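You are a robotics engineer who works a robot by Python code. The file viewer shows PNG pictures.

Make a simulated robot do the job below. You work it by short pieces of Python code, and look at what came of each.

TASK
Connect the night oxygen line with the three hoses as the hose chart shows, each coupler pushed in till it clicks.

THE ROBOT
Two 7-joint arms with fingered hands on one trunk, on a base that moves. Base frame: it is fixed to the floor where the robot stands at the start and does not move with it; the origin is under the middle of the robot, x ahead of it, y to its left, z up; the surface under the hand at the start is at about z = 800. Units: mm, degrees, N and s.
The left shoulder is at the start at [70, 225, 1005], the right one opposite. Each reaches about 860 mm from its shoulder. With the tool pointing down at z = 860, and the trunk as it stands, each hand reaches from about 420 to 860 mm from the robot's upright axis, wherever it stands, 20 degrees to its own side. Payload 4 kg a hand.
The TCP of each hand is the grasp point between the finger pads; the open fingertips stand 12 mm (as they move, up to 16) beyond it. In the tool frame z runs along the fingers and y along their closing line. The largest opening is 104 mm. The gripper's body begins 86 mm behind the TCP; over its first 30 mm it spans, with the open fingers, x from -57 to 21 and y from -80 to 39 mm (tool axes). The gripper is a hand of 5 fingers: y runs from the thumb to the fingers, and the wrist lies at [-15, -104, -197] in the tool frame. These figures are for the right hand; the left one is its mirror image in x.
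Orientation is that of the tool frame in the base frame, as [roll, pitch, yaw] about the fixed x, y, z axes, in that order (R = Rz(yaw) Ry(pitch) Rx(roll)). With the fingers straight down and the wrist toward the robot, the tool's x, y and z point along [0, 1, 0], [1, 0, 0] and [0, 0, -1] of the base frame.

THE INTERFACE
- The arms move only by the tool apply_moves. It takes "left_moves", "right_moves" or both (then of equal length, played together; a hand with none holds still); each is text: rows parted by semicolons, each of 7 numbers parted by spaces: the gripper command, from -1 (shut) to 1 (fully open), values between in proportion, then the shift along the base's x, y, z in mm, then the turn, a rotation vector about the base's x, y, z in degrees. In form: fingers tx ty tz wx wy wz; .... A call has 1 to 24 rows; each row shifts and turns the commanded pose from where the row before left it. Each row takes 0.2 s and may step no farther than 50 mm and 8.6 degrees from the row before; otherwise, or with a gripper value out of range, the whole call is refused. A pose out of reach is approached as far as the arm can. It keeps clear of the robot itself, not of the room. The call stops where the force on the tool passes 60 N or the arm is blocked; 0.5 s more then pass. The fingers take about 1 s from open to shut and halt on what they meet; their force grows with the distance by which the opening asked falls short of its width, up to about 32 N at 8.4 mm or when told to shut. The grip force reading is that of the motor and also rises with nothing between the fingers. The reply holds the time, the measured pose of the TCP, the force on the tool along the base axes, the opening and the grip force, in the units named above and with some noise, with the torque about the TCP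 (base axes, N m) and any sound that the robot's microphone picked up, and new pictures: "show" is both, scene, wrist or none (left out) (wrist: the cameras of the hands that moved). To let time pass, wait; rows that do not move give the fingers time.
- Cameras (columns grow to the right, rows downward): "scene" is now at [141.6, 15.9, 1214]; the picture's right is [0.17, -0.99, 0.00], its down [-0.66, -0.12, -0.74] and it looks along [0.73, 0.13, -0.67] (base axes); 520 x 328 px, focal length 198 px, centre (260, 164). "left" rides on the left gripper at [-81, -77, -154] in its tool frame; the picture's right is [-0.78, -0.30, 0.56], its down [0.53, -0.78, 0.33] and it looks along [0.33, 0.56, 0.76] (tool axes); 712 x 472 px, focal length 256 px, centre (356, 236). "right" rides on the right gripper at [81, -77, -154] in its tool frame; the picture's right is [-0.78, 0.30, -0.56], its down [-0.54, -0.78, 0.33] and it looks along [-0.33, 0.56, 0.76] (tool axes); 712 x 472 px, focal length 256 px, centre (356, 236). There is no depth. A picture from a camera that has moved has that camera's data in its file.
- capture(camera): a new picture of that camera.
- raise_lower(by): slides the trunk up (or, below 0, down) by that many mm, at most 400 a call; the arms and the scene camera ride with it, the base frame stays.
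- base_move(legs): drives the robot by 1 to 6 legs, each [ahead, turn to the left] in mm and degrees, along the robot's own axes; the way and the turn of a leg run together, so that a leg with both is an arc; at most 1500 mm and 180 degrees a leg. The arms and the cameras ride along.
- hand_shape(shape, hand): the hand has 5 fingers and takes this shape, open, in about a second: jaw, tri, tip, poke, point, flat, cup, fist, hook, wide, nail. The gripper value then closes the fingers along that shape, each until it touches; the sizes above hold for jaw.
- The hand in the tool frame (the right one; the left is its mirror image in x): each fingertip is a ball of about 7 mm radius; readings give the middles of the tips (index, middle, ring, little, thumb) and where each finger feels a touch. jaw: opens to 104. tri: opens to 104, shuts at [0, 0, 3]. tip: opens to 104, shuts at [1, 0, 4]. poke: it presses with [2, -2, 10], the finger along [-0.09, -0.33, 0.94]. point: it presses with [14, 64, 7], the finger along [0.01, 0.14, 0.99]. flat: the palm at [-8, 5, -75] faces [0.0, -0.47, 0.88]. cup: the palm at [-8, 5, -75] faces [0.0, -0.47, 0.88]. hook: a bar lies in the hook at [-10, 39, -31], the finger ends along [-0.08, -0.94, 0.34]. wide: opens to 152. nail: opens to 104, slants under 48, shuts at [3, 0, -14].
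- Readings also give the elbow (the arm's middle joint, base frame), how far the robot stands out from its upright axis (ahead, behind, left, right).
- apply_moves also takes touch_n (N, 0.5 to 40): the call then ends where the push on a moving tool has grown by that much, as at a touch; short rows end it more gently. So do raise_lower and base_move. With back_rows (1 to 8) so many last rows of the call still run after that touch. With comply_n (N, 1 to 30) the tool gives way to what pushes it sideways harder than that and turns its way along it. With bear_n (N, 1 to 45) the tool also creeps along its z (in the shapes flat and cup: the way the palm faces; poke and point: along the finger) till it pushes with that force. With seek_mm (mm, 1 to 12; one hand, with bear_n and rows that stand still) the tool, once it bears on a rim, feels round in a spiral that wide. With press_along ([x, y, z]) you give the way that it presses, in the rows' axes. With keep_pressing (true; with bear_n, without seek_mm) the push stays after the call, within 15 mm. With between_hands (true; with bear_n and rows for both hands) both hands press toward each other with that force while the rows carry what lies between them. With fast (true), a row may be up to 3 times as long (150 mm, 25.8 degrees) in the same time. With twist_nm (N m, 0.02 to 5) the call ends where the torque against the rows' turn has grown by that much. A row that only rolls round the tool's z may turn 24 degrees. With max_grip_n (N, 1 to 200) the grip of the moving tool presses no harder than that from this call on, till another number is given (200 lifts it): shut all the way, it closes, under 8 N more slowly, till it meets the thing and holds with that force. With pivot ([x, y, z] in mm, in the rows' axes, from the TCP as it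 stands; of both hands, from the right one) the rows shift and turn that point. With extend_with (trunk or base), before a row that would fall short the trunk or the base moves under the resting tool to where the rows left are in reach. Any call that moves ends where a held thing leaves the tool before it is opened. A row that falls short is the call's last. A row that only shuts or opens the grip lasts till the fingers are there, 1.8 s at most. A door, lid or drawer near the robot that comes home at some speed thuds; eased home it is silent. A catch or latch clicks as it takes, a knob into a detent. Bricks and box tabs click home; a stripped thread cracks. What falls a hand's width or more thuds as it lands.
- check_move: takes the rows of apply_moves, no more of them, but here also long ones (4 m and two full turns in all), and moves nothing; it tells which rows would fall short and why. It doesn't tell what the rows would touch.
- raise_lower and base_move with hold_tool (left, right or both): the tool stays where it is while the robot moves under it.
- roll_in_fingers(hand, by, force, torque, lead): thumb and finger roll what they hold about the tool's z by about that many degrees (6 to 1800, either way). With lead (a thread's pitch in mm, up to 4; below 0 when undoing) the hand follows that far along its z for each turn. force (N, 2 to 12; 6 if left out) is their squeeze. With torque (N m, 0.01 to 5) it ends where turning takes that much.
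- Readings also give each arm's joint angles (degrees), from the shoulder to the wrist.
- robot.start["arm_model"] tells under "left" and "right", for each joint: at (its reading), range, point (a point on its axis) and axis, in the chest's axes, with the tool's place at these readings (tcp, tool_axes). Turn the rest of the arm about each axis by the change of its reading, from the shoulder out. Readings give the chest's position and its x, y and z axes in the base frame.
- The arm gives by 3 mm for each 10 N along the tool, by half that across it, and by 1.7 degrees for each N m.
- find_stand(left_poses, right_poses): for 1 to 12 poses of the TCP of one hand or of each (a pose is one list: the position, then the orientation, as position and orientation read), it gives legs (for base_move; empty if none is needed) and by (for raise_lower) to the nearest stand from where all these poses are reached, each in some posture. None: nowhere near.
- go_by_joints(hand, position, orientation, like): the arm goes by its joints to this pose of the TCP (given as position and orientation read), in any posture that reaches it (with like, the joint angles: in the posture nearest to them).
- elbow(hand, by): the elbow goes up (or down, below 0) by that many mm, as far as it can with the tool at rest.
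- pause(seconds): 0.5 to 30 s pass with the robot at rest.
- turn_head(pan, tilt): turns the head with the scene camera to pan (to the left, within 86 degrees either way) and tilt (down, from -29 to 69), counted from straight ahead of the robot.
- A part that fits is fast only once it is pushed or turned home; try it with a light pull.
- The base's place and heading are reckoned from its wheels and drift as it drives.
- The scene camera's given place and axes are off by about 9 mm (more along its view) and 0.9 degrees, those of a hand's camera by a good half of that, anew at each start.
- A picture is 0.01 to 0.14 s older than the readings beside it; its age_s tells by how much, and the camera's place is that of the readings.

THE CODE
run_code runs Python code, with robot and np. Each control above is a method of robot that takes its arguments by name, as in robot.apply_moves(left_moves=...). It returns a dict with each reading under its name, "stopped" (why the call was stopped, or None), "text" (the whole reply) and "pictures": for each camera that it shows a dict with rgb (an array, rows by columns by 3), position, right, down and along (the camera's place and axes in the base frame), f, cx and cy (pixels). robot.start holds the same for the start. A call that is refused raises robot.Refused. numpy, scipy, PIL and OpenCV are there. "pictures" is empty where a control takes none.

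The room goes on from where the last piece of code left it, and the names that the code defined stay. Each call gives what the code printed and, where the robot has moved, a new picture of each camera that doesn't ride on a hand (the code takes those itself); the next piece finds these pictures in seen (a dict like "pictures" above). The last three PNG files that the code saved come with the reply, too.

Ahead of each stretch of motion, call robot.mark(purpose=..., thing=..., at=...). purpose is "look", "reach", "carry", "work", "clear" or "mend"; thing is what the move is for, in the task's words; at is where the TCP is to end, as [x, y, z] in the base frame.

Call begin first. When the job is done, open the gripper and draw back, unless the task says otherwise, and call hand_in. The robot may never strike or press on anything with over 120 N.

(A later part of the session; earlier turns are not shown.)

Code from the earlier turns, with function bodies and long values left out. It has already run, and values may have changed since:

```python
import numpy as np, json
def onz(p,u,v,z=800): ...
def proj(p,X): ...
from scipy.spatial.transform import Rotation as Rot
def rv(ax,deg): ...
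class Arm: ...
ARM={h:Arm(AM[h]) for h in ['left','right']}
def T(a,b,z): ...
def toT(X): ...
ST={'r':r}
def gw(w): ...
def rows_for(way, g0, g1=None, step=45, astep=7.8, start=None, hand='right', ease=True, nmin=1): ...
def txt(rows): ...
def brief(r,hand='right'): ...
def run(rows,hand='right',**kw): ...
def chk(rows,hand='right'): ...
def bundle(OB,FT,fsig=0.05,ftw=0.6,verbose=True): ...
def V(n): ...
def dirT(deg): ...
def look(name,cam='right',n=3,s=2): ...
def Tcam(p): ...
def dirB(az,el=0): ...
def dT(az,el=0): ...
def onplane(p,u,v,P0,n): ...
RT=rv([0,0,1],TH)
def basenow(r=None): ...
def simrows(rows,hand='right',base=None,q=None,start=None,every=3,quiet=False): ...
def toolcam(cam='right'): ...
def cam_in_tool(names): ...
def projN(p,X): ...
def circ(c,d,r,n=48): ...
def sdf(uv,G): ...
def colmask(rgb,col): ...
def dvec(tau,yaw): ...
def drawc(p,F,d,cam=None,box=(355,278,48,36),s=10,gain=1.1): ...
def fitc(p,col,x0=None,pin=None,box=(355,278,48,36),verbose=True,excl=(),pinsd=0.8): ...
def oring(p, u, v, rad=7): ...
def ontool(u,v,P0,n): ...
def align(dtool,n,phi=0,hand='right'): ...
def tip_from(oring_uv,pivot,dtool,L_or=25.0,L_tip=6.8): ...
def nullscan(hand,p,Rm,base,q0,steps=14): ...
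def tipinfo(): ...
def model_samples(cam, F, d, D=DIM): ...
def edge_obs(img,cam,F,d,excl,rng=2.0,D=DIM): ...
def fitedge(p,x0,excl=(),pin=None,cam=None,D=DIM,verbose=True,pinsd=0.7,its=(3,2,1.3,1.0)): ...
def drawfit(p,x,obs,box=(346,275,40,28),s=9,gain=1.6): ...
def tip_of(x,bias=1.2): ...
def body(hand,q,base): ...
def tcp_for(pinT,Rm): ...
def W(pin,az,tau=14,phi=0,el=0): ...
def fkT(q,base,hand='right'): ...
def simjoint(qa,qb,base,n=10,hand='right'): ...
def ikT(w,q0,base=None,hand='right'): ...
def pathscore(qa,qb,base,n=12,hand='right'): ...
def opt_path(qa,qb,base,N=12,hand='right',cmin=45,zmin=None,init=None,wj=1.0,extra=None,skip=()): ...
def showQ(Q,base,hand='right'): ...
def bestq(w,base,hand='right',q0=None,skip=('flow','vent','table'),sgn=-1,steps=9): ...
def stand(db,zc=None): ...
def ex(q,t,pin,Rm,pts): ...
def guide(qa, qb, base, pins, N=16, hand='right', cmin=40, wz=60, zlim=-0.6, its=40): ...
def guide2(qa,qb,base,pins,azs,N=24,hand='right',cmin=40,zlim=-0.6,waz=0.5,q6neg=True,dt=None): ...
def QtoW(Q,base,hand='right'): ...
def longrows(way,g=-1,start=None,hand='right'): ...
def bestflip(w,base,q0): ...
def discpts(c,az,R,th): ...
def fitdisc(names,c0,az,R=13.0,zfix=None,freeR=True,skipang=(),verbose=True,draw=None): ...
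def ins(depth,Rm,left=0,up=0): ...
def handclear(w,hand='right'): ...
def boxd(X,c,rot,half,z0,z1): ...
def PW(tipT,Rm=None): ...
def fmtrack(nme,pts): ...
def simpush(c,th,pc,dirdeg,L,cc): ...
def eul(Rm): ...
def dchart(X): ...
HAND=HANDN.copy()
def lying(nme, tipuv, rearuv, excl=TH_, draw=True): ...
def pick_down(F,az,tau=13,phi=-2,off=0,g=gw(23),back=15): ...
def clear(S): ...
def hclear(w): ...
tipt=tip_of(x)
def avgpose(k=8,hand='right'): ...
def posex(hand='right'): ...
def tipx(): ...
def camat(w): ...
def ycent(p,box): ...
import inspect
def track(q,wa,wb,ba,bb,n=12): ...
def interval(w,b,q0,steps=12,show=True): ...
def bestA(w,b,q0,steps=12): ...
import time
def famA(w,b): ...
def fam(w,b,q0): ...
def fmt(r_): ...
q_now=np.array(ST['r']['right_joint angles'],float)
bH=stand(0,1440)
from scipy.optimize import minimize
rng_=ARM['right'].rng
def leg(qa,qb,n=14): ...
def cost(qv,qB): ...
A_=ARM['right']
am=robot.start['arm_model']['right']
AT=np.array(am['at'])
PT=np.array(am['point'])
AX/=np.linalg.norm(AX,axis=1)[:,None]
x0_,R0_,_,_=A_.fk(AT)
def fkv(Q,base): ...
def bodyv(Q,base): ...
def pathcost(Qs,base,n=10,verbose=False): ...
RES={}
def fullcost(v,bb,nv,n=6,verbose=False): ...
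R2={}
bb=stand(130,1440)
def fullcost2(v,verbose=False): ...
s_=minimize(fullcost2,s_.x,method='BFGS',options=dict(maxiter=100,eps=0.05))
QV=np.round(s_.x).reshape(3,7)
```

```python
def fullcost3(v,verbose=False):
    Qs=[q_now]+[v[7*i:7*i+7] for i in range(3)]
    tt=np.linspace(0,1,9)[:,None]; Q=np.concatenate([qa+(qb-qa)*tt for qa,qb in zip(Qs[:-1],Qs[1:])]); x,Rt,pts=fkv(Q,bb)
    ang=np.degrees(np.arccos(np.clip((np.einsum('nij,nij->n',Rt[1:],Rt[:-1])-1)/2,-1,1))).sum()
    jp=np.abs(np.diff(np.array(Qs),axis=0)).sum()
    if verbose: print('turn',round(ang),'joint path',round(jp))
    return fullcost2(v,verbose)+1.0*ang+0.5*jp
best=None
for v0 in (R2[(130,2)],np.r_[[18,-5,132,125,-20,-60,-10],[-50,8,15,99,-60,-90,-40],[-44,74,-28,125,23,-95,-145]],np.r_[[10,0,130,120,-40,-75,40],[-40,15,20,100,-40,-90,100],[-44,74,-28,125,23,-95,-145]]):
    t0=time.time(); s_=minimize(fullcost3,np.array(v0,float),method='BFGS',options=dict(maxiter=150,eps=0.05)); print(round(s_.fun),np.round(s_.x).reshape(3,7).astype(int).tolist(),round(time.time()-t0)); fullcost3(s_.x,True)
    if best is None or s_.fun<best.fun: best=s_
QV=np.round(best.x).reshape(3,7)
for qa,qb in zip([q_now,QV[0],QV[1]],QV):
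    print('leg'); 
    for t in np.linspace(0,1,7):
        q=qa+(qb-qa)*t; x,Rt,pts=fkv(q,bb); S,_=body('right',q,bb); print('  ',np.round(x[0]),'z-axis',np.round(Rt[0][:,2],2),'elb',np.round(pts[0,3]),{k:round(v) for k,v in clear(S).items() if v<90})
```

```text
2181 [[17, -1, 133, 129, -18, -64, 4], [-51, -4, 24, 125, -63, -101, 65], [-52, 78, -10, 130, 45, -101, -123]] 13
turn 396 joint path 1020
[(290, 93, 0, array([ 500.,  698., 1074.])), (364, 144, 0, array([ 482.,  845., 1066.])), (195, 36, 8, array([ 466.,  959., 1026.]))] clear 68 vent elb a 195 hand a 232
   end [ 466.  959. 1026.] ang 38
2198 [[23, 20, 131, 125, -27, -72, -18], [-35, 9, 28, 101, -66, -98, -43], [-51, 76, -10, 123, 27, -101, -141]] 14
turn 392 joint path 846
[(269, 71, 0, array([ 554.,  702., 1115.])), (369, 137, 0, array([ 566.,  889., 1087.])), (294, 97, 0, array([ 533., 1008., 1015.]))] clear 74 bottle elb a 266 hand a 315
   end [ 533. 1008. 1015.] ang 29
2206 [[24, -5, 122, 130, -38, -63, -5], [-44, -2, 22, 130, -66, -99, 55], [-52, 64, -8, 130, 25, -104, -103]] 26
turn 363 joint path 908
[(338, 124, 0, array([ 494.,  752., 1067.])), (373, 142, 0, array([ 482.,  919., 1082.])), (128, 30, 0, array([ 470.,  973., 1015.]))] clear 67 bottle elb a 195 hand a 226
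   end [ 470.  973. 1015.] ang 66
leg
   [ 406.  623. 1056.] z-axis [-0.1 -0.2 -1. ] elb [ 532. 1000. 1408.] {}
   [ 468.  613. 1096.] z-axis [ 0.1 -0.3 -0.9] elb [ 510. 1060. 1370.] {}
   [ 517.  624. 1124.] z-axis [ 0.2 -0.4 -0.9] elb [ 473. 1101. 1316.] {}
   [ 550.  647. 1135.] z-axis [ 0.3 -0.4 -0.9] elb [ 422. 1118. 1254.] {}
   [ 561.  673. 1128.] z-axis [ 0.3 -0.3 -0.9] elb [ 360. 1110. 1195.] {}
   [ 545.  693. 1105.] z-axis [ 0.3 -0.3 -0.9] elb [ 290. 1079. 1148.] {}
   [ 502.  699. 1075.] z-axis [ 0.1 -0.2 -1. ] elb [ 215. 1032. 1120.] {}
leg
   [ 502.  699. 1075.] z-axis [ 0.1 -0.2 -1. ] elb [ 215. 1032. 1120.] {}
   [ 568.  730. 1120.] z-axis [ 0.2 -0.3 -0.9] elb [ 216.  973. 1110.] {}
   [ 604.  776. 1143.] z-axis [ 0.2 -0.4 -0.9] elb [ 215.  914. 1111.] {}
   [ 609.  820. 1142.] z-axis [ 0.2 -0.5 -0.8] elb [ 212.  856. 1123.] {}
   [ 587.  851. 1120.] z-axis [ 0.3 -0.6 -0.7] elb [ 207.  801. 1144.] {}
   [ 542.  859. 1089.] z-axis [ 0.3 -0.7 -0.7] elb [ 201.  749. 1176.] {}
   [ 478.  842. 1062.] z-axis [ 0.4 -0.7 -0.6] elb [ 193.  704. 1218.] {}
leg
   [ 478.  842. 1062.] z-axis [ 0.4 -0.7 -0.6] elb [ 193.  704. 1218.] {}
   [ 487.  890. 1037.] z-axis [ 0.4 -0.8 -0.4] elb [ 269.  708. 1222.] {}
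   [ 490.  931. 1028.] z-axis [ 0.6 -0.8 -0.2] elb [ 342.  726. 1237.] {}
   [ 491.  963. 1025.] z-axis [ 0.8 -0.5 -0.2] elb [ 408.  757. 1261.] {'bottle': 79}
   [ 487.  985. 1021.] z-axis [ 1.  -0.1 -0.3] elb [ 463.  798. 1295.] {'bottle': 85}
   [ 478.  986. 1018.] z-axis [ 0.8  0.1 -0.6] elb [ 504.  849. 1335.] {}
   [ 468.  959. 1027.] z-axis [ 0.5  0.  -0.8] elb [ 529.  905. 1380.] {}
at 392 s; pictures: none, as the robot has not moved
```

```python
QV=np.array([[23,20,131,125,-27,-72,-18],[-35,9,28,101,-66,-98,-43],[-44,74,-22,123,27,-98,-141]],float)
for qa,qb in zip([q_now,QV[0],QV[1]],QV):
    print('leg'); 
    for t in np.linspace(0,1,7):
        q=qa+(qb-qa)*t; x,Rt,pts=fkv(q,bb); S,_=body('right',q,bb); print('  ',np.round(x[0]),'z-axis',np.round(Rt[0][:,2],2),'elb',np.round(pts[0,3]),{k:round(v) for k,v in clear(S).items() if v<90})
x,Rt,_=fkv(QV[2],bb); w3=(RT@x[0],RT@Rt[0])
rows=rows_for([W((468,965,930),40,13,-2),W((468,971,810),40,13,-2)],0,start=w3); q_,st=simrows(rows,base=bb,q=QV[2],start=w3,every=2)
rows=rows_for([W((400,985,870),30,14,0),W((290,1090,885),12,15,0),W((270,1181,870),7.7,15,0),W((345,1191,842),7.7,15,0)],0,start=st); q_,st=simrows(rows,base=bb,q=q_,start=st,every=2)
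```

```text
leg
   [ 406.  623. 1056.] z-axis [-0.1 -0.2 -1. ] elb [ 532. 1000. 1408.] {}
   [ 464.  609. 1091.] z-axis [ 0.1 -0.3 -0.9] elb [ 517. 1044. 1380.] {}
   [ 514.  613. 1121.] z-axis [ 0.2 -0.3 -0.9] elb [ 495. 1076. 1340.] {}
   [ 552.  632. 1140.] z-axis [ 0.2 -0.3 -0.9] elb [ 464. 1095. 1293.] {}
   [ 574.  658. 1144.] z-axis [ 0.2 -0.3 -0.9] elb [ 426. 1097. 1242.] {}
   [ 576.  685. 1133.] z-axis [ 0.2 -0.2 -1. ] elb [ 382. 1084. 1195.] {}
   [ 556.  706. 1112.] z-axis [ 0.  -0.2 -1. ] elb [ 333. 1056. 1154.] {}
leg
   [ 556.  706. 1112.] z-axis [ 0.  -0.2 -1. ] elb [ 333. 1056. 1154.] {}
   [ 618.  733. 1160.] z-axis [-0.  -0.5 -0.9] elb [ 327. 1012. 1139.] {}
   [ 655.  778. 1185.] z-axis [-0.  -0.7 -0.7] elb [ 318.  967. 1129.] {}
   [ 667.  826. 1186.] z-axis [ 0.  -0.9 -0.4] elb [ 308.  920. 1127.] {}
   [ 655.  865. 1165.] z-axis [ 0.1 -1.  -0.1] elb [ 296.  872. 1131.] {}
   [ 622.  887. 1129.] z-axis [ 0.3 -0.9  0.3] elb [ 283.  824. 1143.] {}
   [ 569.  888. 1088.] z-axis [ 0.5 -0.7  0.5] elb [ 268.  777. 1164.] {'vent': 76, 'bottle': 82}
leg
   [ 569.  888. 1088.] z-axis [ 0.5 -0.7  0.5] elb [ 268.  777. 1164.] {'vent': 76, 'bottle': 82}
   [ 595.  955. 1080.] z-axis [ 0.7 -0.5  0.5] elb [ 325.  781. 1181.] {'bottle': 81, 'cap': 85}
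   [ 599. 1018. 1065.] z-axis [ 0.9 -0.2  0.3] elb [ 379.  791. 1206.] {'bottle': 69, 'cap': 72, 'conc': 87}
   [ 582. 1061. 1041.] z-axis [1.  0.2 0.1] elb [ 427.  808. 1237.] {'bottle': 45, 'cap': 61, 'conc': 80, 'hum': 73}
   [ 551. 1073. 1011.] z-axis [ 0.9  0.4 -0.3] elb [ 467.  831. 1274.] {'bottle': 49, 'cap': 67, 'conc': 78, 'hum': 63}
   [ 519. 1046.  988.] z-axis [ 0.7  0.4 -0.6] elb [ 499.  861. 1314.] {'bottle': 60, 'cap': 78, 'hum': 87}
   [496. 983. 984.] z-axis [ 0.5  0.2 -0.9] elb [ 522.  895. 1357.] {'vent': 69}
1 [478.2 969.9 957. ] q [ -44.   73.  -26.  122.   25.  -93. -149.] err 0.000 elb [ 519.  890. 1351.] vent 47
3 [469.7 964.5 903.5] q [ -39.   67.  -31.  113.   22.  -85. -163.] err 0.000 elb [ 507.  877. 1322.] vent 32
5 [469.6 968.  822.4] q [ -29.   54.  -36.   95.   16.  -81. -171.] err 0.000 elb [ 466.  864. 1254.] bottle 30
6 [469.7 970.5 795.7] q [ -26.   50.  -38.   88.   14.  -78. -172.] err 0.000 elb [ 453.  869. 1234.] bottle 21
worst (21, 'bottle', 6)
1 [425.7 976.3 841.9] q [ -29.   52.  -35.  102.   18.  -89. -165.] err 0.000 elb [ 459.  862. 1246.] bottle 42
3 [ 367.3 1003.3  862.5] q [ -24.   45.  -33.  107.   20. -101. -159.] err 0.000 elb [ 434.  868. 1214.] hum 46
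5 [ 306.5 1059.3  869.8] q [ -13.   34.  -33.  103.   22. -113. -155.] err 0.000 elb [ 383.  903. 1164.] hum 78
7 [ 280.6 1137.1  866.9] q [   3.   30.  -39.   91.   31. -115. -149.] err 0.000 elb [ 361.  983. 1150.] hum 92
9 [ 279.3 1181.5  849.9] q [  11.   26.  -39.   79.   30. -112. -152.] err 0.000 elb [ 339. 1020. 1146.] hum 88
11 [ 346.6 1190.2  827.7] q [  12.   30.  -38.   70.   31. -105. -160.] err 0.000 elb [ 361. 1026. 1158.] hum 21
worst (21, 'hum', 11)
at 392 s; pictures: none, as the robot has not moved
```

```python
wv=W((475,965,1030),40,22,0); iv=interval(wv,bb,ikT(wv,[0,74,-70,123,27,-90,-141.],bb)[0])
def cost4(v,qf,verbose=False):
    Qs=[q_now,v[:7],v[7:],qf]; c=pathcost(Qs,bb,8,verbose)
    tt=np.linspace(0,1,9)[:,None]; Q=np.concatenate([qa+(qb-qa)*tt for qa,qb in zip(Qs[:-1],Qs[1:])]); x,pts,P,rad=bodyv(Q,bb); _,Rt,_=fkv(Q,bb)
    cm=min(clear(np.c_[P.reshape(-1,3),np.tile(rad,len(Q))]).values())
    ang=np.degrees(np.arccos(np.clip((np.einsum('nij,nij->n',Rt[1:],Rt[:-1])-1)/2,-1,1))).sum(); jp=np.abs(np.diff(np.array(Qs),axis=0)).sum()
    if verbose: print('turn',round(ang),'joint path',round(jp),'zmin',x[:,2].min())
    return c+15*max(0,65-cm)+15*max(0,1005-x[:,2].min())+5*max(0,225-pts[:,3,0].min())+ang+0.5*jp
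```

```text
m 6 [  62.   94. -141.  134.   22.  -86. -140.] [ 537.  935. 1430.] bottle 227
     m 9 [  44.   93. -124.  134.   22.  -85. -138.] [ 537.  942. 1432.] bottle 227
     m 9 [  27.   92. -107.  134.   23.  -85. -138.] [ 537.  947. 1432.] bottle 227
     m 9 [  10.   92.  -91.  134.   23.  -85. -137.] [ 537.  951. 1433.] bottle 227
     m 9 [  -7.   92.  -74.  134.   23.  -84. -136.] [ 537.  955. 1434.] bottle 227
     m 9 [ -24.   93.  -57.  134.   23.  -84. -135.] [ 537.  959. 1434.] bottle 227
     m 9 [ -42.   94.  -41.  134.   24.  -83. -134.] [ 537.  966. 1435.] bottle 227
     m 7 [ -59.   96.  -24.  134.   24.  -82. -132.] [ 536.  980. 1437.] bottle 227
at 392 s; pictures: none, as the robot has not moved
```

```python
wv=W((470,975,990),38,18,0); iv=interval(wv,bb,ikT(wv,[15,78,-90,123,27,-90,-141.],bb)[0],show=False)
qf=min(iv,key=lambda o:abs(o[1][0]-12))[1]; print(np.round(qf),toT(wv[0]))
def cost4(v,qf,verbose=False):
    Qs=[q_now,v[:7],v[7:],qf]; c=pathcost(Qs,bb,8,verbose)
    tt=np.linspace(0,1,9)[:,None]; Q=np.concatenate([qa+(qb-qa)*tt for qa,qb in zip(Qs[:-1],Qs[1:])]); x,pts,P,rad=bodyv(Q,bb); _,Rt,_=fkv(Q,bb)
    cm=min(clear(np.c_[P.reshape(-1,3),np.tile(rad,len(Q))]).values())
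    ang=np.degrees(np.arccos(np.clip((np.einsum('nij,nij->n',Rt[1:],Rt[:-1])-1)/2,-1,1))).sum(); jp=np.abs(np.diff(np.array(Qs),axis=0)).sum()
    if verbose: print('turn',round(ang),'joint path',round(jp),'zmin',x[:,2].min())
    return c+15*max(0,60-cm)+15*max(0,975-x[:,2].min())+5*max(0,225-pts[:,3,0].min())+ang+0.5*jp
SOL=[]
for v0 in (QV[:2].ravel(),np.r_[[17,-1,133,129,-18,-64,4],[-51,-4,24,125,-63,-101,65]],np.r_[[0,10,120,120,-20,-70,-20],[-50,40,0,115,-10,-100,-60]]):
    t0=time.time(); s_=minimize(cost4,np.array(v0,float),args=(qf,),method='BFGS',options=dict(maxiter=150,eps=0.05)); print(round(s_.fun),np.round(s_.x).reshape(2,7).astype(int).tolist(),round(time.time()-t0)); cost4(s_.x,qf,True); SOL.append(s_)
best=min(SOL,key=lambda s:s.fun); QV=np.r_[np.round(best.x).reshape(2,7),[qf]]
for qa,qb in zip([q_now,QV[0],QV[1]],QV):
    print('leg'); 
    for t in np.linspace(0,1,7):
        q=qa+(qb-qa)*t; x,Rt,pts=fkv(q,bb); S,_=body('right',q,bb); print('  ',np.round(x[0]),'z-axis',np.round(Rt[0][:,2],2),'elb',np.round(pts[0,3]),{k:round(v) for k,v in clear(S).items() if v<90})
```

```text
[  13.   87.  -91.  127.   29.  -82. -141.] [472.3 975.6 975.8]
3842 [[19, 1, 122, 134, -33, -70, -29], [-55, 7, 42, 137, -37, -105, -15]] 10
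[(294, 92, 0, array([ 496.,  715., 1124.])), (308, 94, 0, array([ 535.,  819., 1173.])), (737, 241, 15, array([472., 976., 976.]))] clear 29 cap elb a 231 hand a 191
turn 421 joint path 970 zmin 960.4637243082848
2295 [[-24, 2, 137, 131, 47, -104, -34], [-55, 68, -14, 121, -10, -105, -42]] 18
[(526, 150, 0, array([ 523.,  722., 1211.])), (501, 133, 0, array([ 568.,  991., 1073.])), (189, 57, 0, array([472., 976., 976.]))] clear 60 conc elb a 231 hand a 285
turn 452 joint path 1045 zmin 975.8227990822802
2270 [[-14, 0, 126, 134, 8, -104, -28], [-56, 67, -6, 114, 6, -105, -43]] 18
[(458, 140, 0, array([ 491.,  694., 1158.])), (576, 150, 0, array([ 604.,  949., 1067.])), (217, 59, 1, array([472., 976., 976.]))] clear 62 vent elb a 225 hand a 300
turn 438 joint path 962 zmin 975.0171093811764
leg
   [ 406.  623. 1056.] z-axis [-0.1 -0.2 -1. ] elb [ 532. 1000. 1408.] {}
   [ 483.  590. 1126.] z-axis [ 0.1 -0.4 -0.9] elb [ 511. 1052. 1361.] {}
   [ 552.  595. 1187.] z-axis [ 0.3 -0.4 -0.9] elb [ 474. 1075. 1293.] {}
   [ 599.  631. 1221.] z-axis [ 0.4 -0.4 -0.8] elb [ 425. 1061. 1219.] {}
   [ 610.  675. 1217.] z-axis [ 0.4 -0.3 -0.9] elb [ 364. 1013. 1157.] {}
   [ 574.  702. 1186.] z-axis [ 0.2 -0.3 -0.9] elb [ 296.  940. 1122.] {}
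   [ 492.  698. 1155.] z-axis [-0.1 -0.4 -0.9] elb [ 223.  858. 1123.] {}
leg
   [ 492.  698. 1155.] z-axis [-0.1 -0.4 -0.9] elb [ 223.  858. 1123.] {}
   [ 597.  793. 1194.] z-axis [ 0.1 -0.5 -0.8] elb [ 290.  830. 1143.] {}
   [ 648.  903. 1212.] z-axis [ 0.3 -0.7 -0.7] elb [ 351.  812. 1176.] {}
   [ 652.  995. 1194.] z-axis [ 0.5 -0.7 -0.5] elb [ 404.  805. 1217.] {}
   [ 628. 1038. 1145.] z-axis [ 0.7 -0.7 -0.2] elb [ 448.  810. 1262.] {'handle': 89, 'conc': 81}
   [ 604. 1018. 1092.] z-axis [ 0.9 -0.5  0. ] elb [ 483.  826. 1307.] {'conc': 62}
   [ 601.  947. 1067.] z-axis [ 1.  -0.1  0.2] elb [ 510.  852. 1350.] {'vent': 79}
leg
   [ 601.  947. 1067.] z-axis [ 1.  -0.1  0.2] elb [ 510.  852. 1350.] {'vent': 79}
   [ 571.  984. 1033.] z-axis [ 1.   0.1 -0. ] elb [ 515.  881. 1343.] {'vent': 80}
   [ 542. 1011. 1008.] z-axis [ 0.9  0.3 -0.3] elb [ 520.  907. 1344.] {'vent': 85}
   [ 518. 1024.  991.] z-axis [ 0.8  0.4 -0.5] elb [ 525.  929. 1352.] {'vent': 90, 'bottle': 82}
   [ 499. 1021.  980.] z-axis [ 0.6  0.4 -0.7] elb [ 529.  946. 1365.] {'vent': 90, 'bottle': 72}
   [ 485. 1005.  975.] z-axis [ 0.4  0.3 -0.8] elb [ 532.  956. 1383.] {'vent': 77, 'bottle': 81}
   [472. 976. 976.] z-axis [ 0.2  0.2 -0.9] elb [ 535.  959. 1402.] {'vent': 62}
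at 392 s; pictures: none, as the robot has not moved
```

```python
QV=np.array([[23,20,131,125,-27,-72,-18],[-35,9,28,101,-66,-98,-43],[-51,76,-10,123,27,-101,-141]],float)
r=robot.raise_lower(by=218); ST['r']=r; brief(r); look('z5','right')
robot.mark(purpose='reach',thing='yellow hose coupler',at=T(470,973,795).tolist())
r=robot.base_move(legs=[[130,0]]); ST['r']=r; brief(r); print(basenow())
def gbj(q):
    x,Rt,_=fkv(q,basenow()); r=robot.go_by_joints(hand='right',position=(RT@x[0]).round(1).tolist(),orientation=list(eul(RT@Rt[0])),like=[float(v) for v in q]); ST['r']=r; brief(r); return r
r=gbj(QV[0])
```

```text
t 396.5 stop None | T [ 406.5  491.3 1053.5] ori [165.7, -0.3, -32.2] F [-0.4, 0.3, 0.3] w 60.0 gf 0.1 q [75.0, 78.4, 147.4, 116.1, -35.1, -3.5, -30.8] elb [ 528.4  868.  1409.4]
t 397.9 stop None | T [ 402.5  618.9 1053.7] ori [166.0, -0.1, -32.4] F [0.9, -0.6, -0.1] w 60.0 gf 0.0 q [75.0, 78.4, 147.3, 116.2, -35.2, -3.5, -30.8] elb [ 531.6  996.9 1407.4]
(np.float64(-20.135882881917542), np.float64(873.778093236816), 89.8, np.float64(1437.8))
t 400.3 stop None | T [ 553.   697.8 1110.5] ori [170.0, 6.1, 32.2] F [-0.4, -0.1, -0.4] w 60.0 gf 0.2 q [22.5, 20.5, 132.2, 124.8, -25.8, -72.0, -19.0] elb [ 335.2 1054.4 1154.2]
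at 400 s; pictures: scene, z5.png
```

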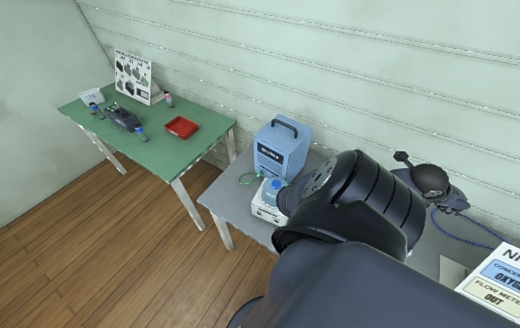

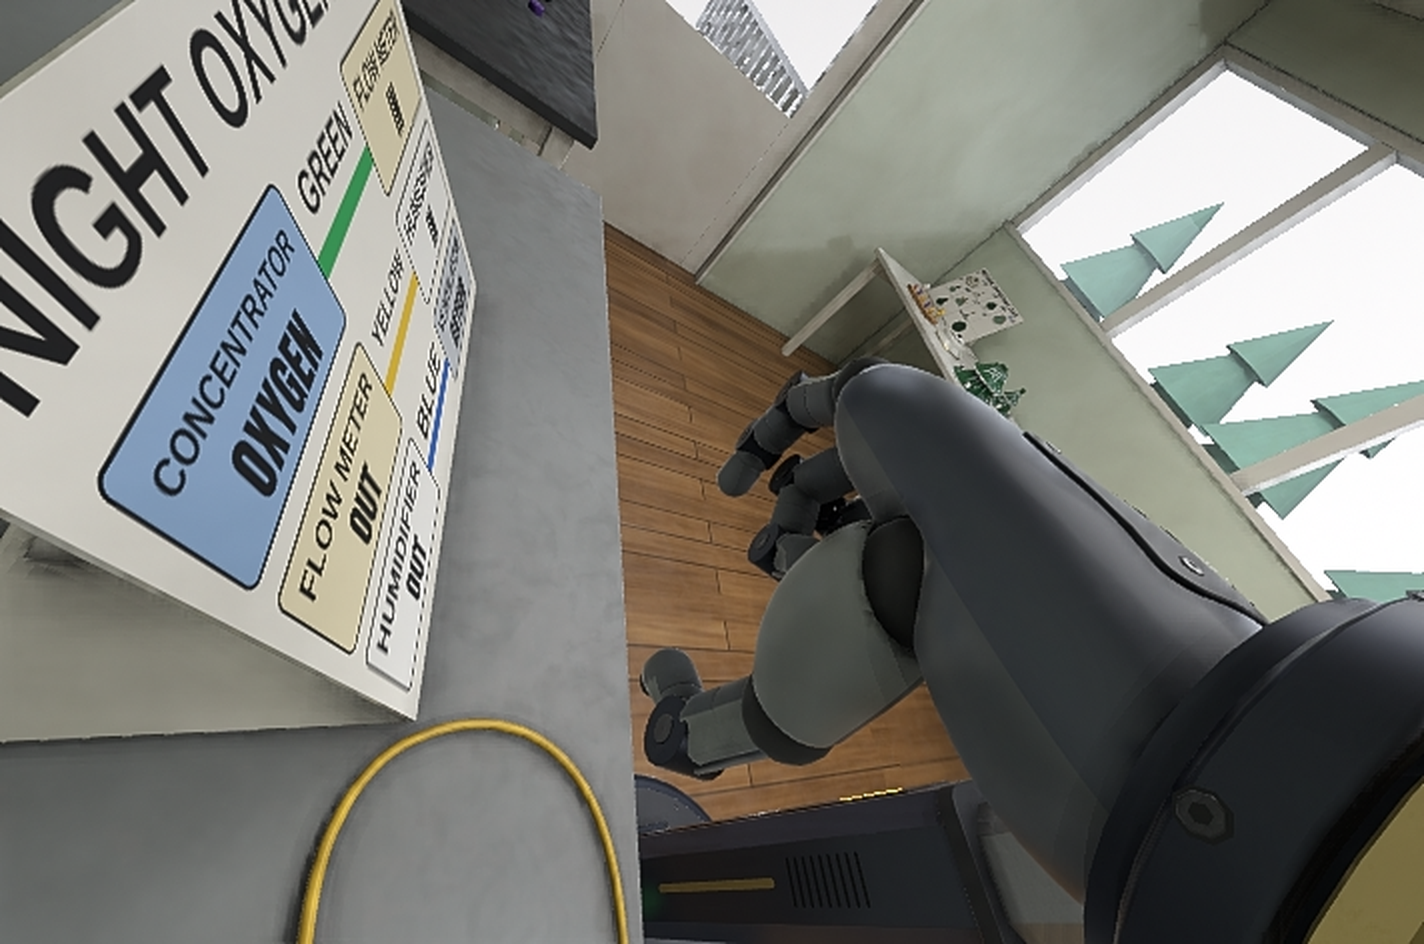

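```python
look('z6','right')
r=gbj(QV[1])
if not r['stopped'] and np.abs(np.array(r['right_joint angles'])-QV[1]).max()<8:
    r=gbj(QV[2]); look('z7','right')
```

```text
t 403.9 stop None | T [ 567.8  884.3 1086. ] ori [-51.0, 30.5, -133.2] F [-0.3, 0.1, 0.2] w 60.0 gf 0.1 q [-34.7, 7.7, 28.8, 101.4, -67.1, -96.9, -43.5] elb [ 260.7  778.1 1156.9]
t 406.7 stop None | T [ 529.2 1007.4 1013.2] ori [176.9, -36.7, 15.5] F [-0.7, -0.1, -0.6] w 60.0 gf 0.0 q [-48.9, 77.2, -13.1, 122.9, 27.9, -100.3, -139.6] elb [ 525.6  903.3 1372.7]
at 407 s; pictures: scene, z6.png, z7.png
```

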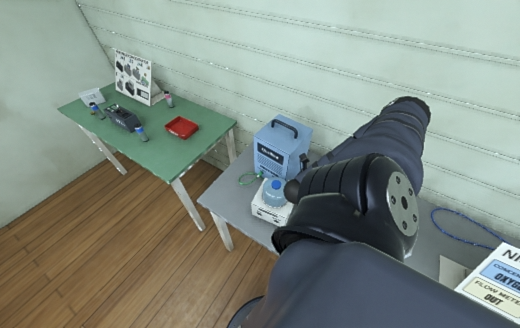

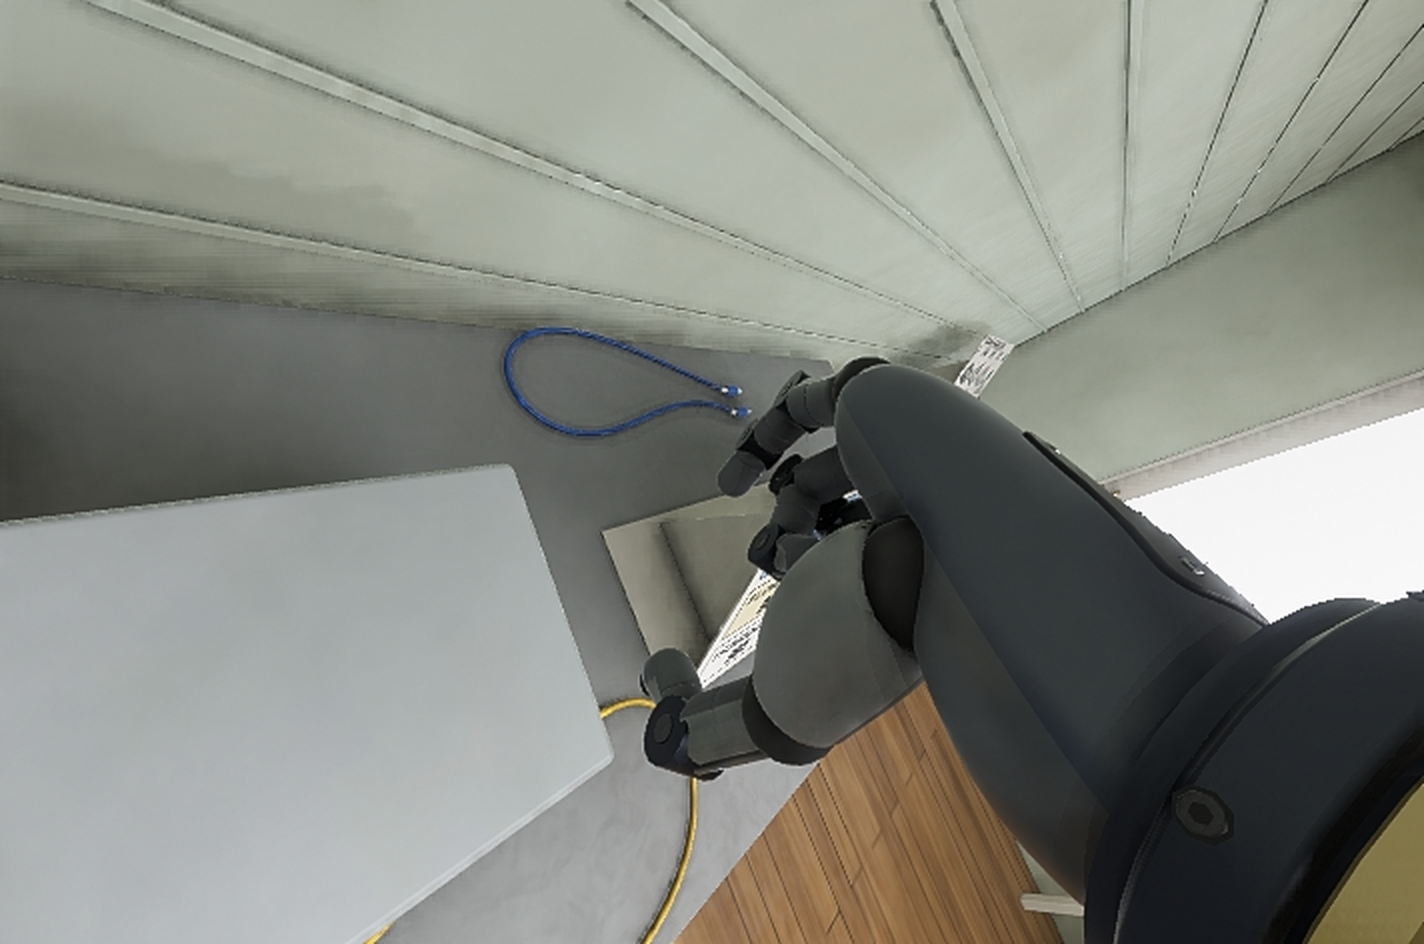

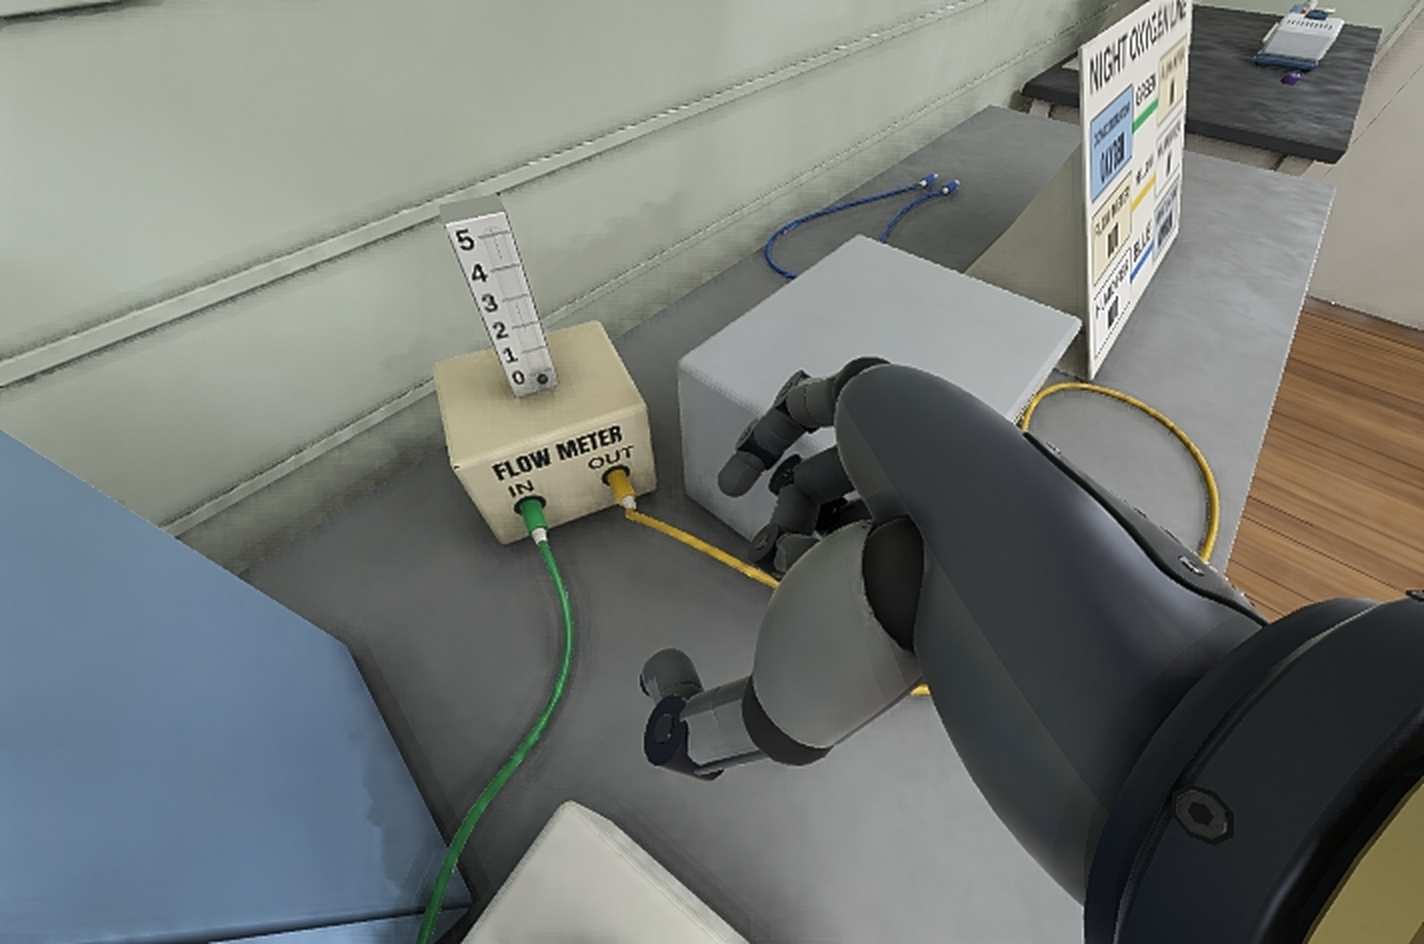

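```python
wv=W((455,960,862),38,13,-2); print(hclear(wv))
cv=camat(wv); print([np.round(proj(cv,T(*X))) for X in ((502,1000,807),(469,972,807))])
rows=rows_for([W((478,975,945),34,22,-2),wv],gw(60),gw(23)); simrows(rows,every=2); chk(rows)
```

```text
{'vent': 33}
[array([259., 273.]), array([311., 293.])]
1 [499.3 987.4 968.3] q [ -45.   71.  -21.  120.   22.  -96. -148.] err 0.000 elb [ 515.  879. 1345.] vent 63
3 [471.4 968.9 903.6] q [ -39.   63.  -28.  112.   18.  -90. -160.] err 0.000 elb [ 495.  861. 1305.] vent 36
5 [456.7 959.4 847.7] q [ -33.   56.  -33.  102.   17.  -84. -168.] err 0.000 elb [ 472.  855. 1268.] vent 33
worst (33, 'vent', 4)
6 rows: every row is in reach
right fingertips at the last pose, as now bent (base frame): [[633.0, 832.0, 854.0], [597.0, 861.0, 892.0], [580.0, 856.0, 897.0], [568.0, 851.0, 900.0], [597.0, 898.0, 853.0]]
at 407 s; pictures: scene
```

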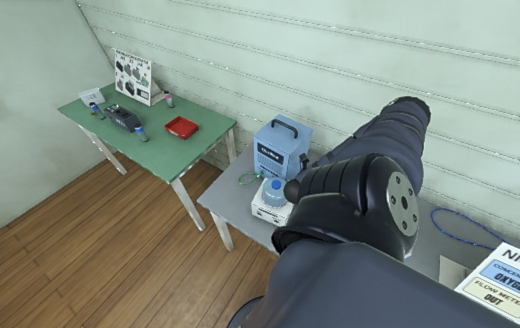

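```python
r=run(rows); look('z8','right')
```

```text
t 408.4 stop None | T [457.5 958.3 848.3] ori [178.0, -13.4, 28.4] F [-0.3, 0.4, -0.2] w 26.0 gf 2.4 q [-30.2, 58.7, -38.5, 102.6, 18.6, -83.4, -163.9] elb [ 481.3  869.3 1272.6]
   >> right joints allow a turn about the tool's z of: [290.0, -90.0]
at 408 s; pictures: scene, z8.png
```

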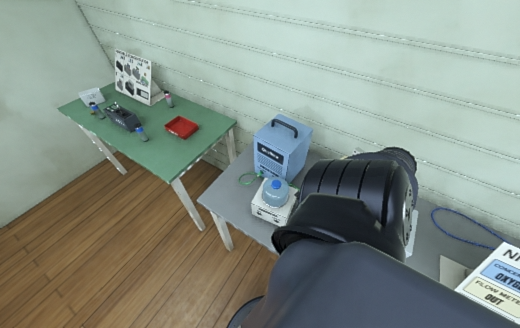

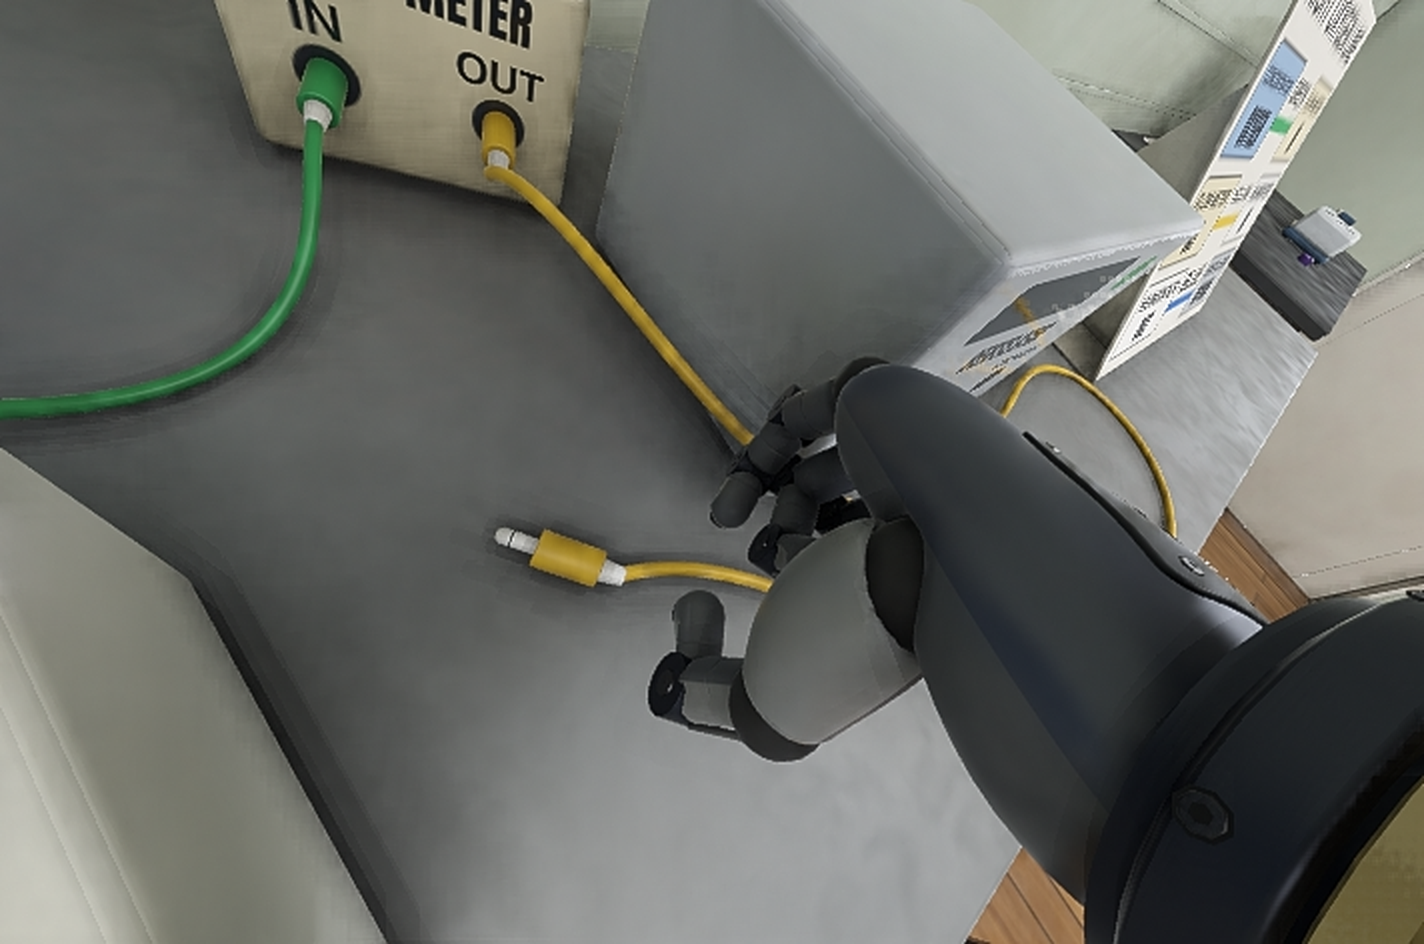

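```python
F,az=lying('z8',(496/2,535/2),(602/2,570/2))
pin=F-dirB(az)*15
for tau,phi in ((13,-2),(16,-1),(13,2)):
    w=W((pin[0],pin[1],808),az,tau,phi); print(tau,phi,hclear(w)); print(np.round(ikT(w,ST['r']['right_joint angles'])[0]))
p=Tcam(V('z8'))
for uv,z in (((190,580),912),((0,448),912),((385,940),800),((1010,262),952),((1202,222),952)): print(uv,np.round(onz(p,uv[0]/2,uv[1]/2,z)))
print(np.round(p['position']))
```

```text
z8 F [499.7 991.1 807.5] az 43.1 n 77 rms 0.26
13 -2 {'vent': 33, 'bottle': 12, 'hum': 33}
[ -21.   54.  -44.   86.   16.  -74. -172.]
16 -1 {'vent': 32, 'bottle': 20, 'hum': 38}
[ -24.   53.  -41.   87.   12.  -74. -170.]
13 2 {'vent': 30, 'bottle': 22}
[ -25.   55.  -41.   88.   16.  -70. -172.]
(190, 580) [ 485. 1063.  912.]
(0, 448) [ 514. 1077.  912.]
(385, 940) [ 415. 1074.  800.]
(1010, 262) [479. 874. 952.]
(1202, 222) [477. 638. 952.]
[ 440. 1041. 1008.]
at 408 s; pictures: fit.png
```

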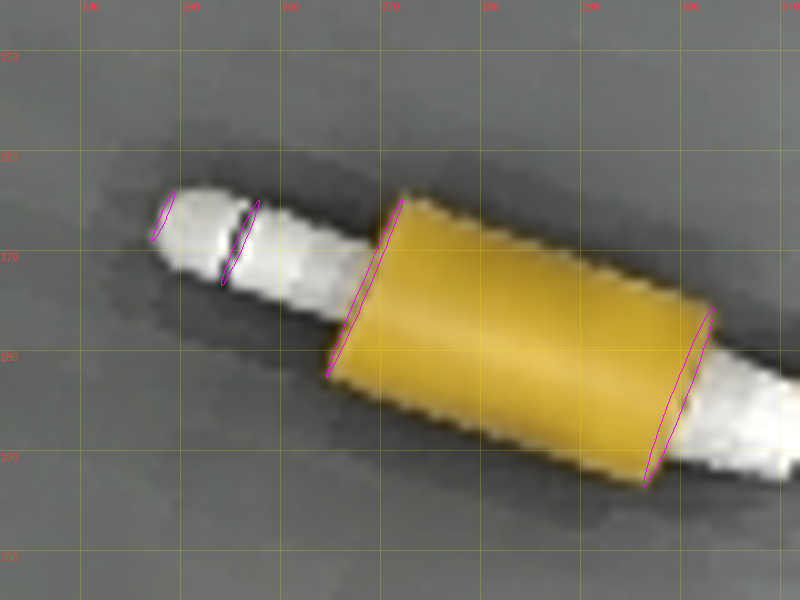

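```python
w=W((pin[0],pin[1],808),az,17,-1); print(hclear(w)); chk(rows_for([w],gw(23)))
res=robot.check_move(right_moves=txt(rows_for([w],gw(23))))
if 'every row is in reach' in res['text']:
    r=pick_down(F,az,17,-1,0); look('z9','right')
```

```text
{'vent': 31, 'bottle': 22, 'hum': 39}
2 rows: every row is in reach
right fingertips at the last pose, as now bent (base frame): [[663.0, 866.0, 808.0], [632.0, 874.0, 836.0], [616.0, 867.0, 839.0], [605.0, 861.0, 842.0], [640.0, 899.0, 808.0]]
t 412.5 stop stopped in row 11 (right hand): the force on the tool changed by as much as was asked; the commanded pose now lies on the row's line, as far along as the tool got | T [489.9 981.8 793. ] ori [179.0, -16.7, 33.4] F [0.6, -0.3, 0.3] w 23.7 gf 0.0 q [-20.1, 54.8, -48.2, 87.0, 13.5, -73.8, -165.6] elb [ 466.7  888.1 1242.8]
   >> right joints allow a turn about the tool's z of: [280.0, -100.0] | stopped in row 11 (right hand): the force on the tool changed by as much as was asked; the commanded pose now lies on the row's line, as far along as the tool got
pinch [487.6 981.4 807.2] want [488.7 980.9 807.5] [1.6, 18.2, -14.4] [1.2, -19.6, -15.5] [None, None, None, None, [-2.4, -20.9, -7.9]]
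at 412 s; pictures: scene, z9.png
```

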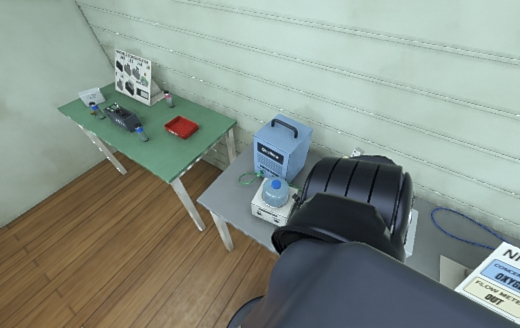

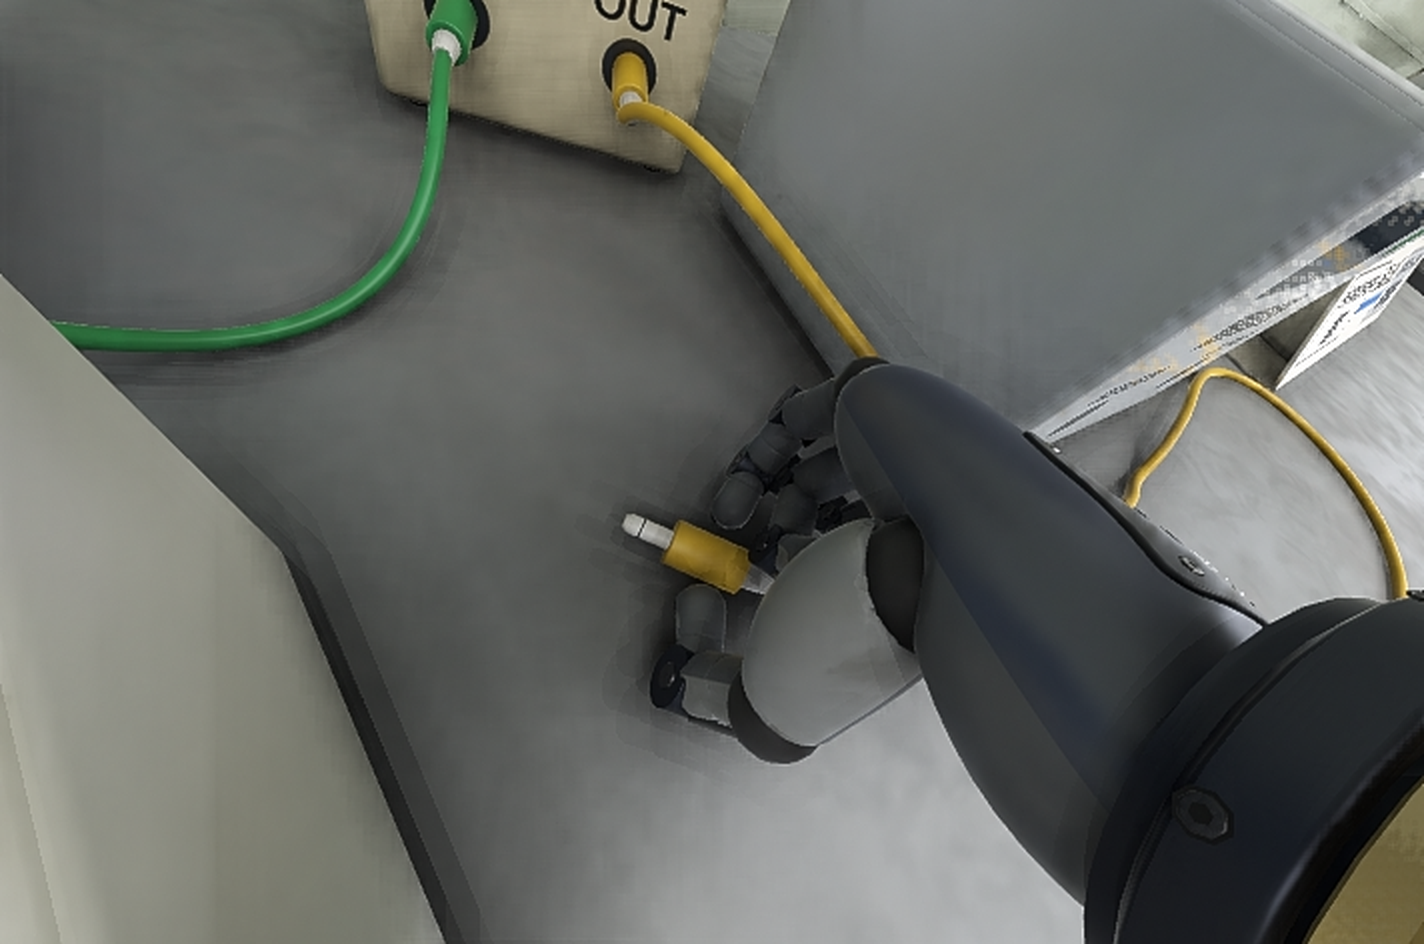

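```python
r=run([np.r_[-1,0,0,0,0,0,0]]*3,max_grip_n=13,bear_n=3,press_along=[0,0,-1]); print(r['right_fingertips'][0],r['right_fingertips'][4],r.get('right_touch'))
look('z10','right'); print(x, tipt)
```

```text
t 414.4 stop None | T [489.7 980.5 793.1] ori [179.0, -16.7, 33.5] F [-0.7, 0.2, 3.6] w 10.1 gf 12.9 q [-20.0, 54.6, -48.3, 86.6, 13.4, -73.6, -165.6] elb [ 468.7  888.  1242.4]
   >> right joints allow a turn about the tool's z of: [280.0, -100.0]
[4.5, 11.0, -13.9] [2.5, -13.0, -16.4] [[3.6, 7.2, -14.0], None, None, None, [2.1, -9.0, -15.0]]
[[472.4 975.6 975.8]] [32.5 -1.1 -4.8]
at 414 s; pictures: scene, z10.png
```

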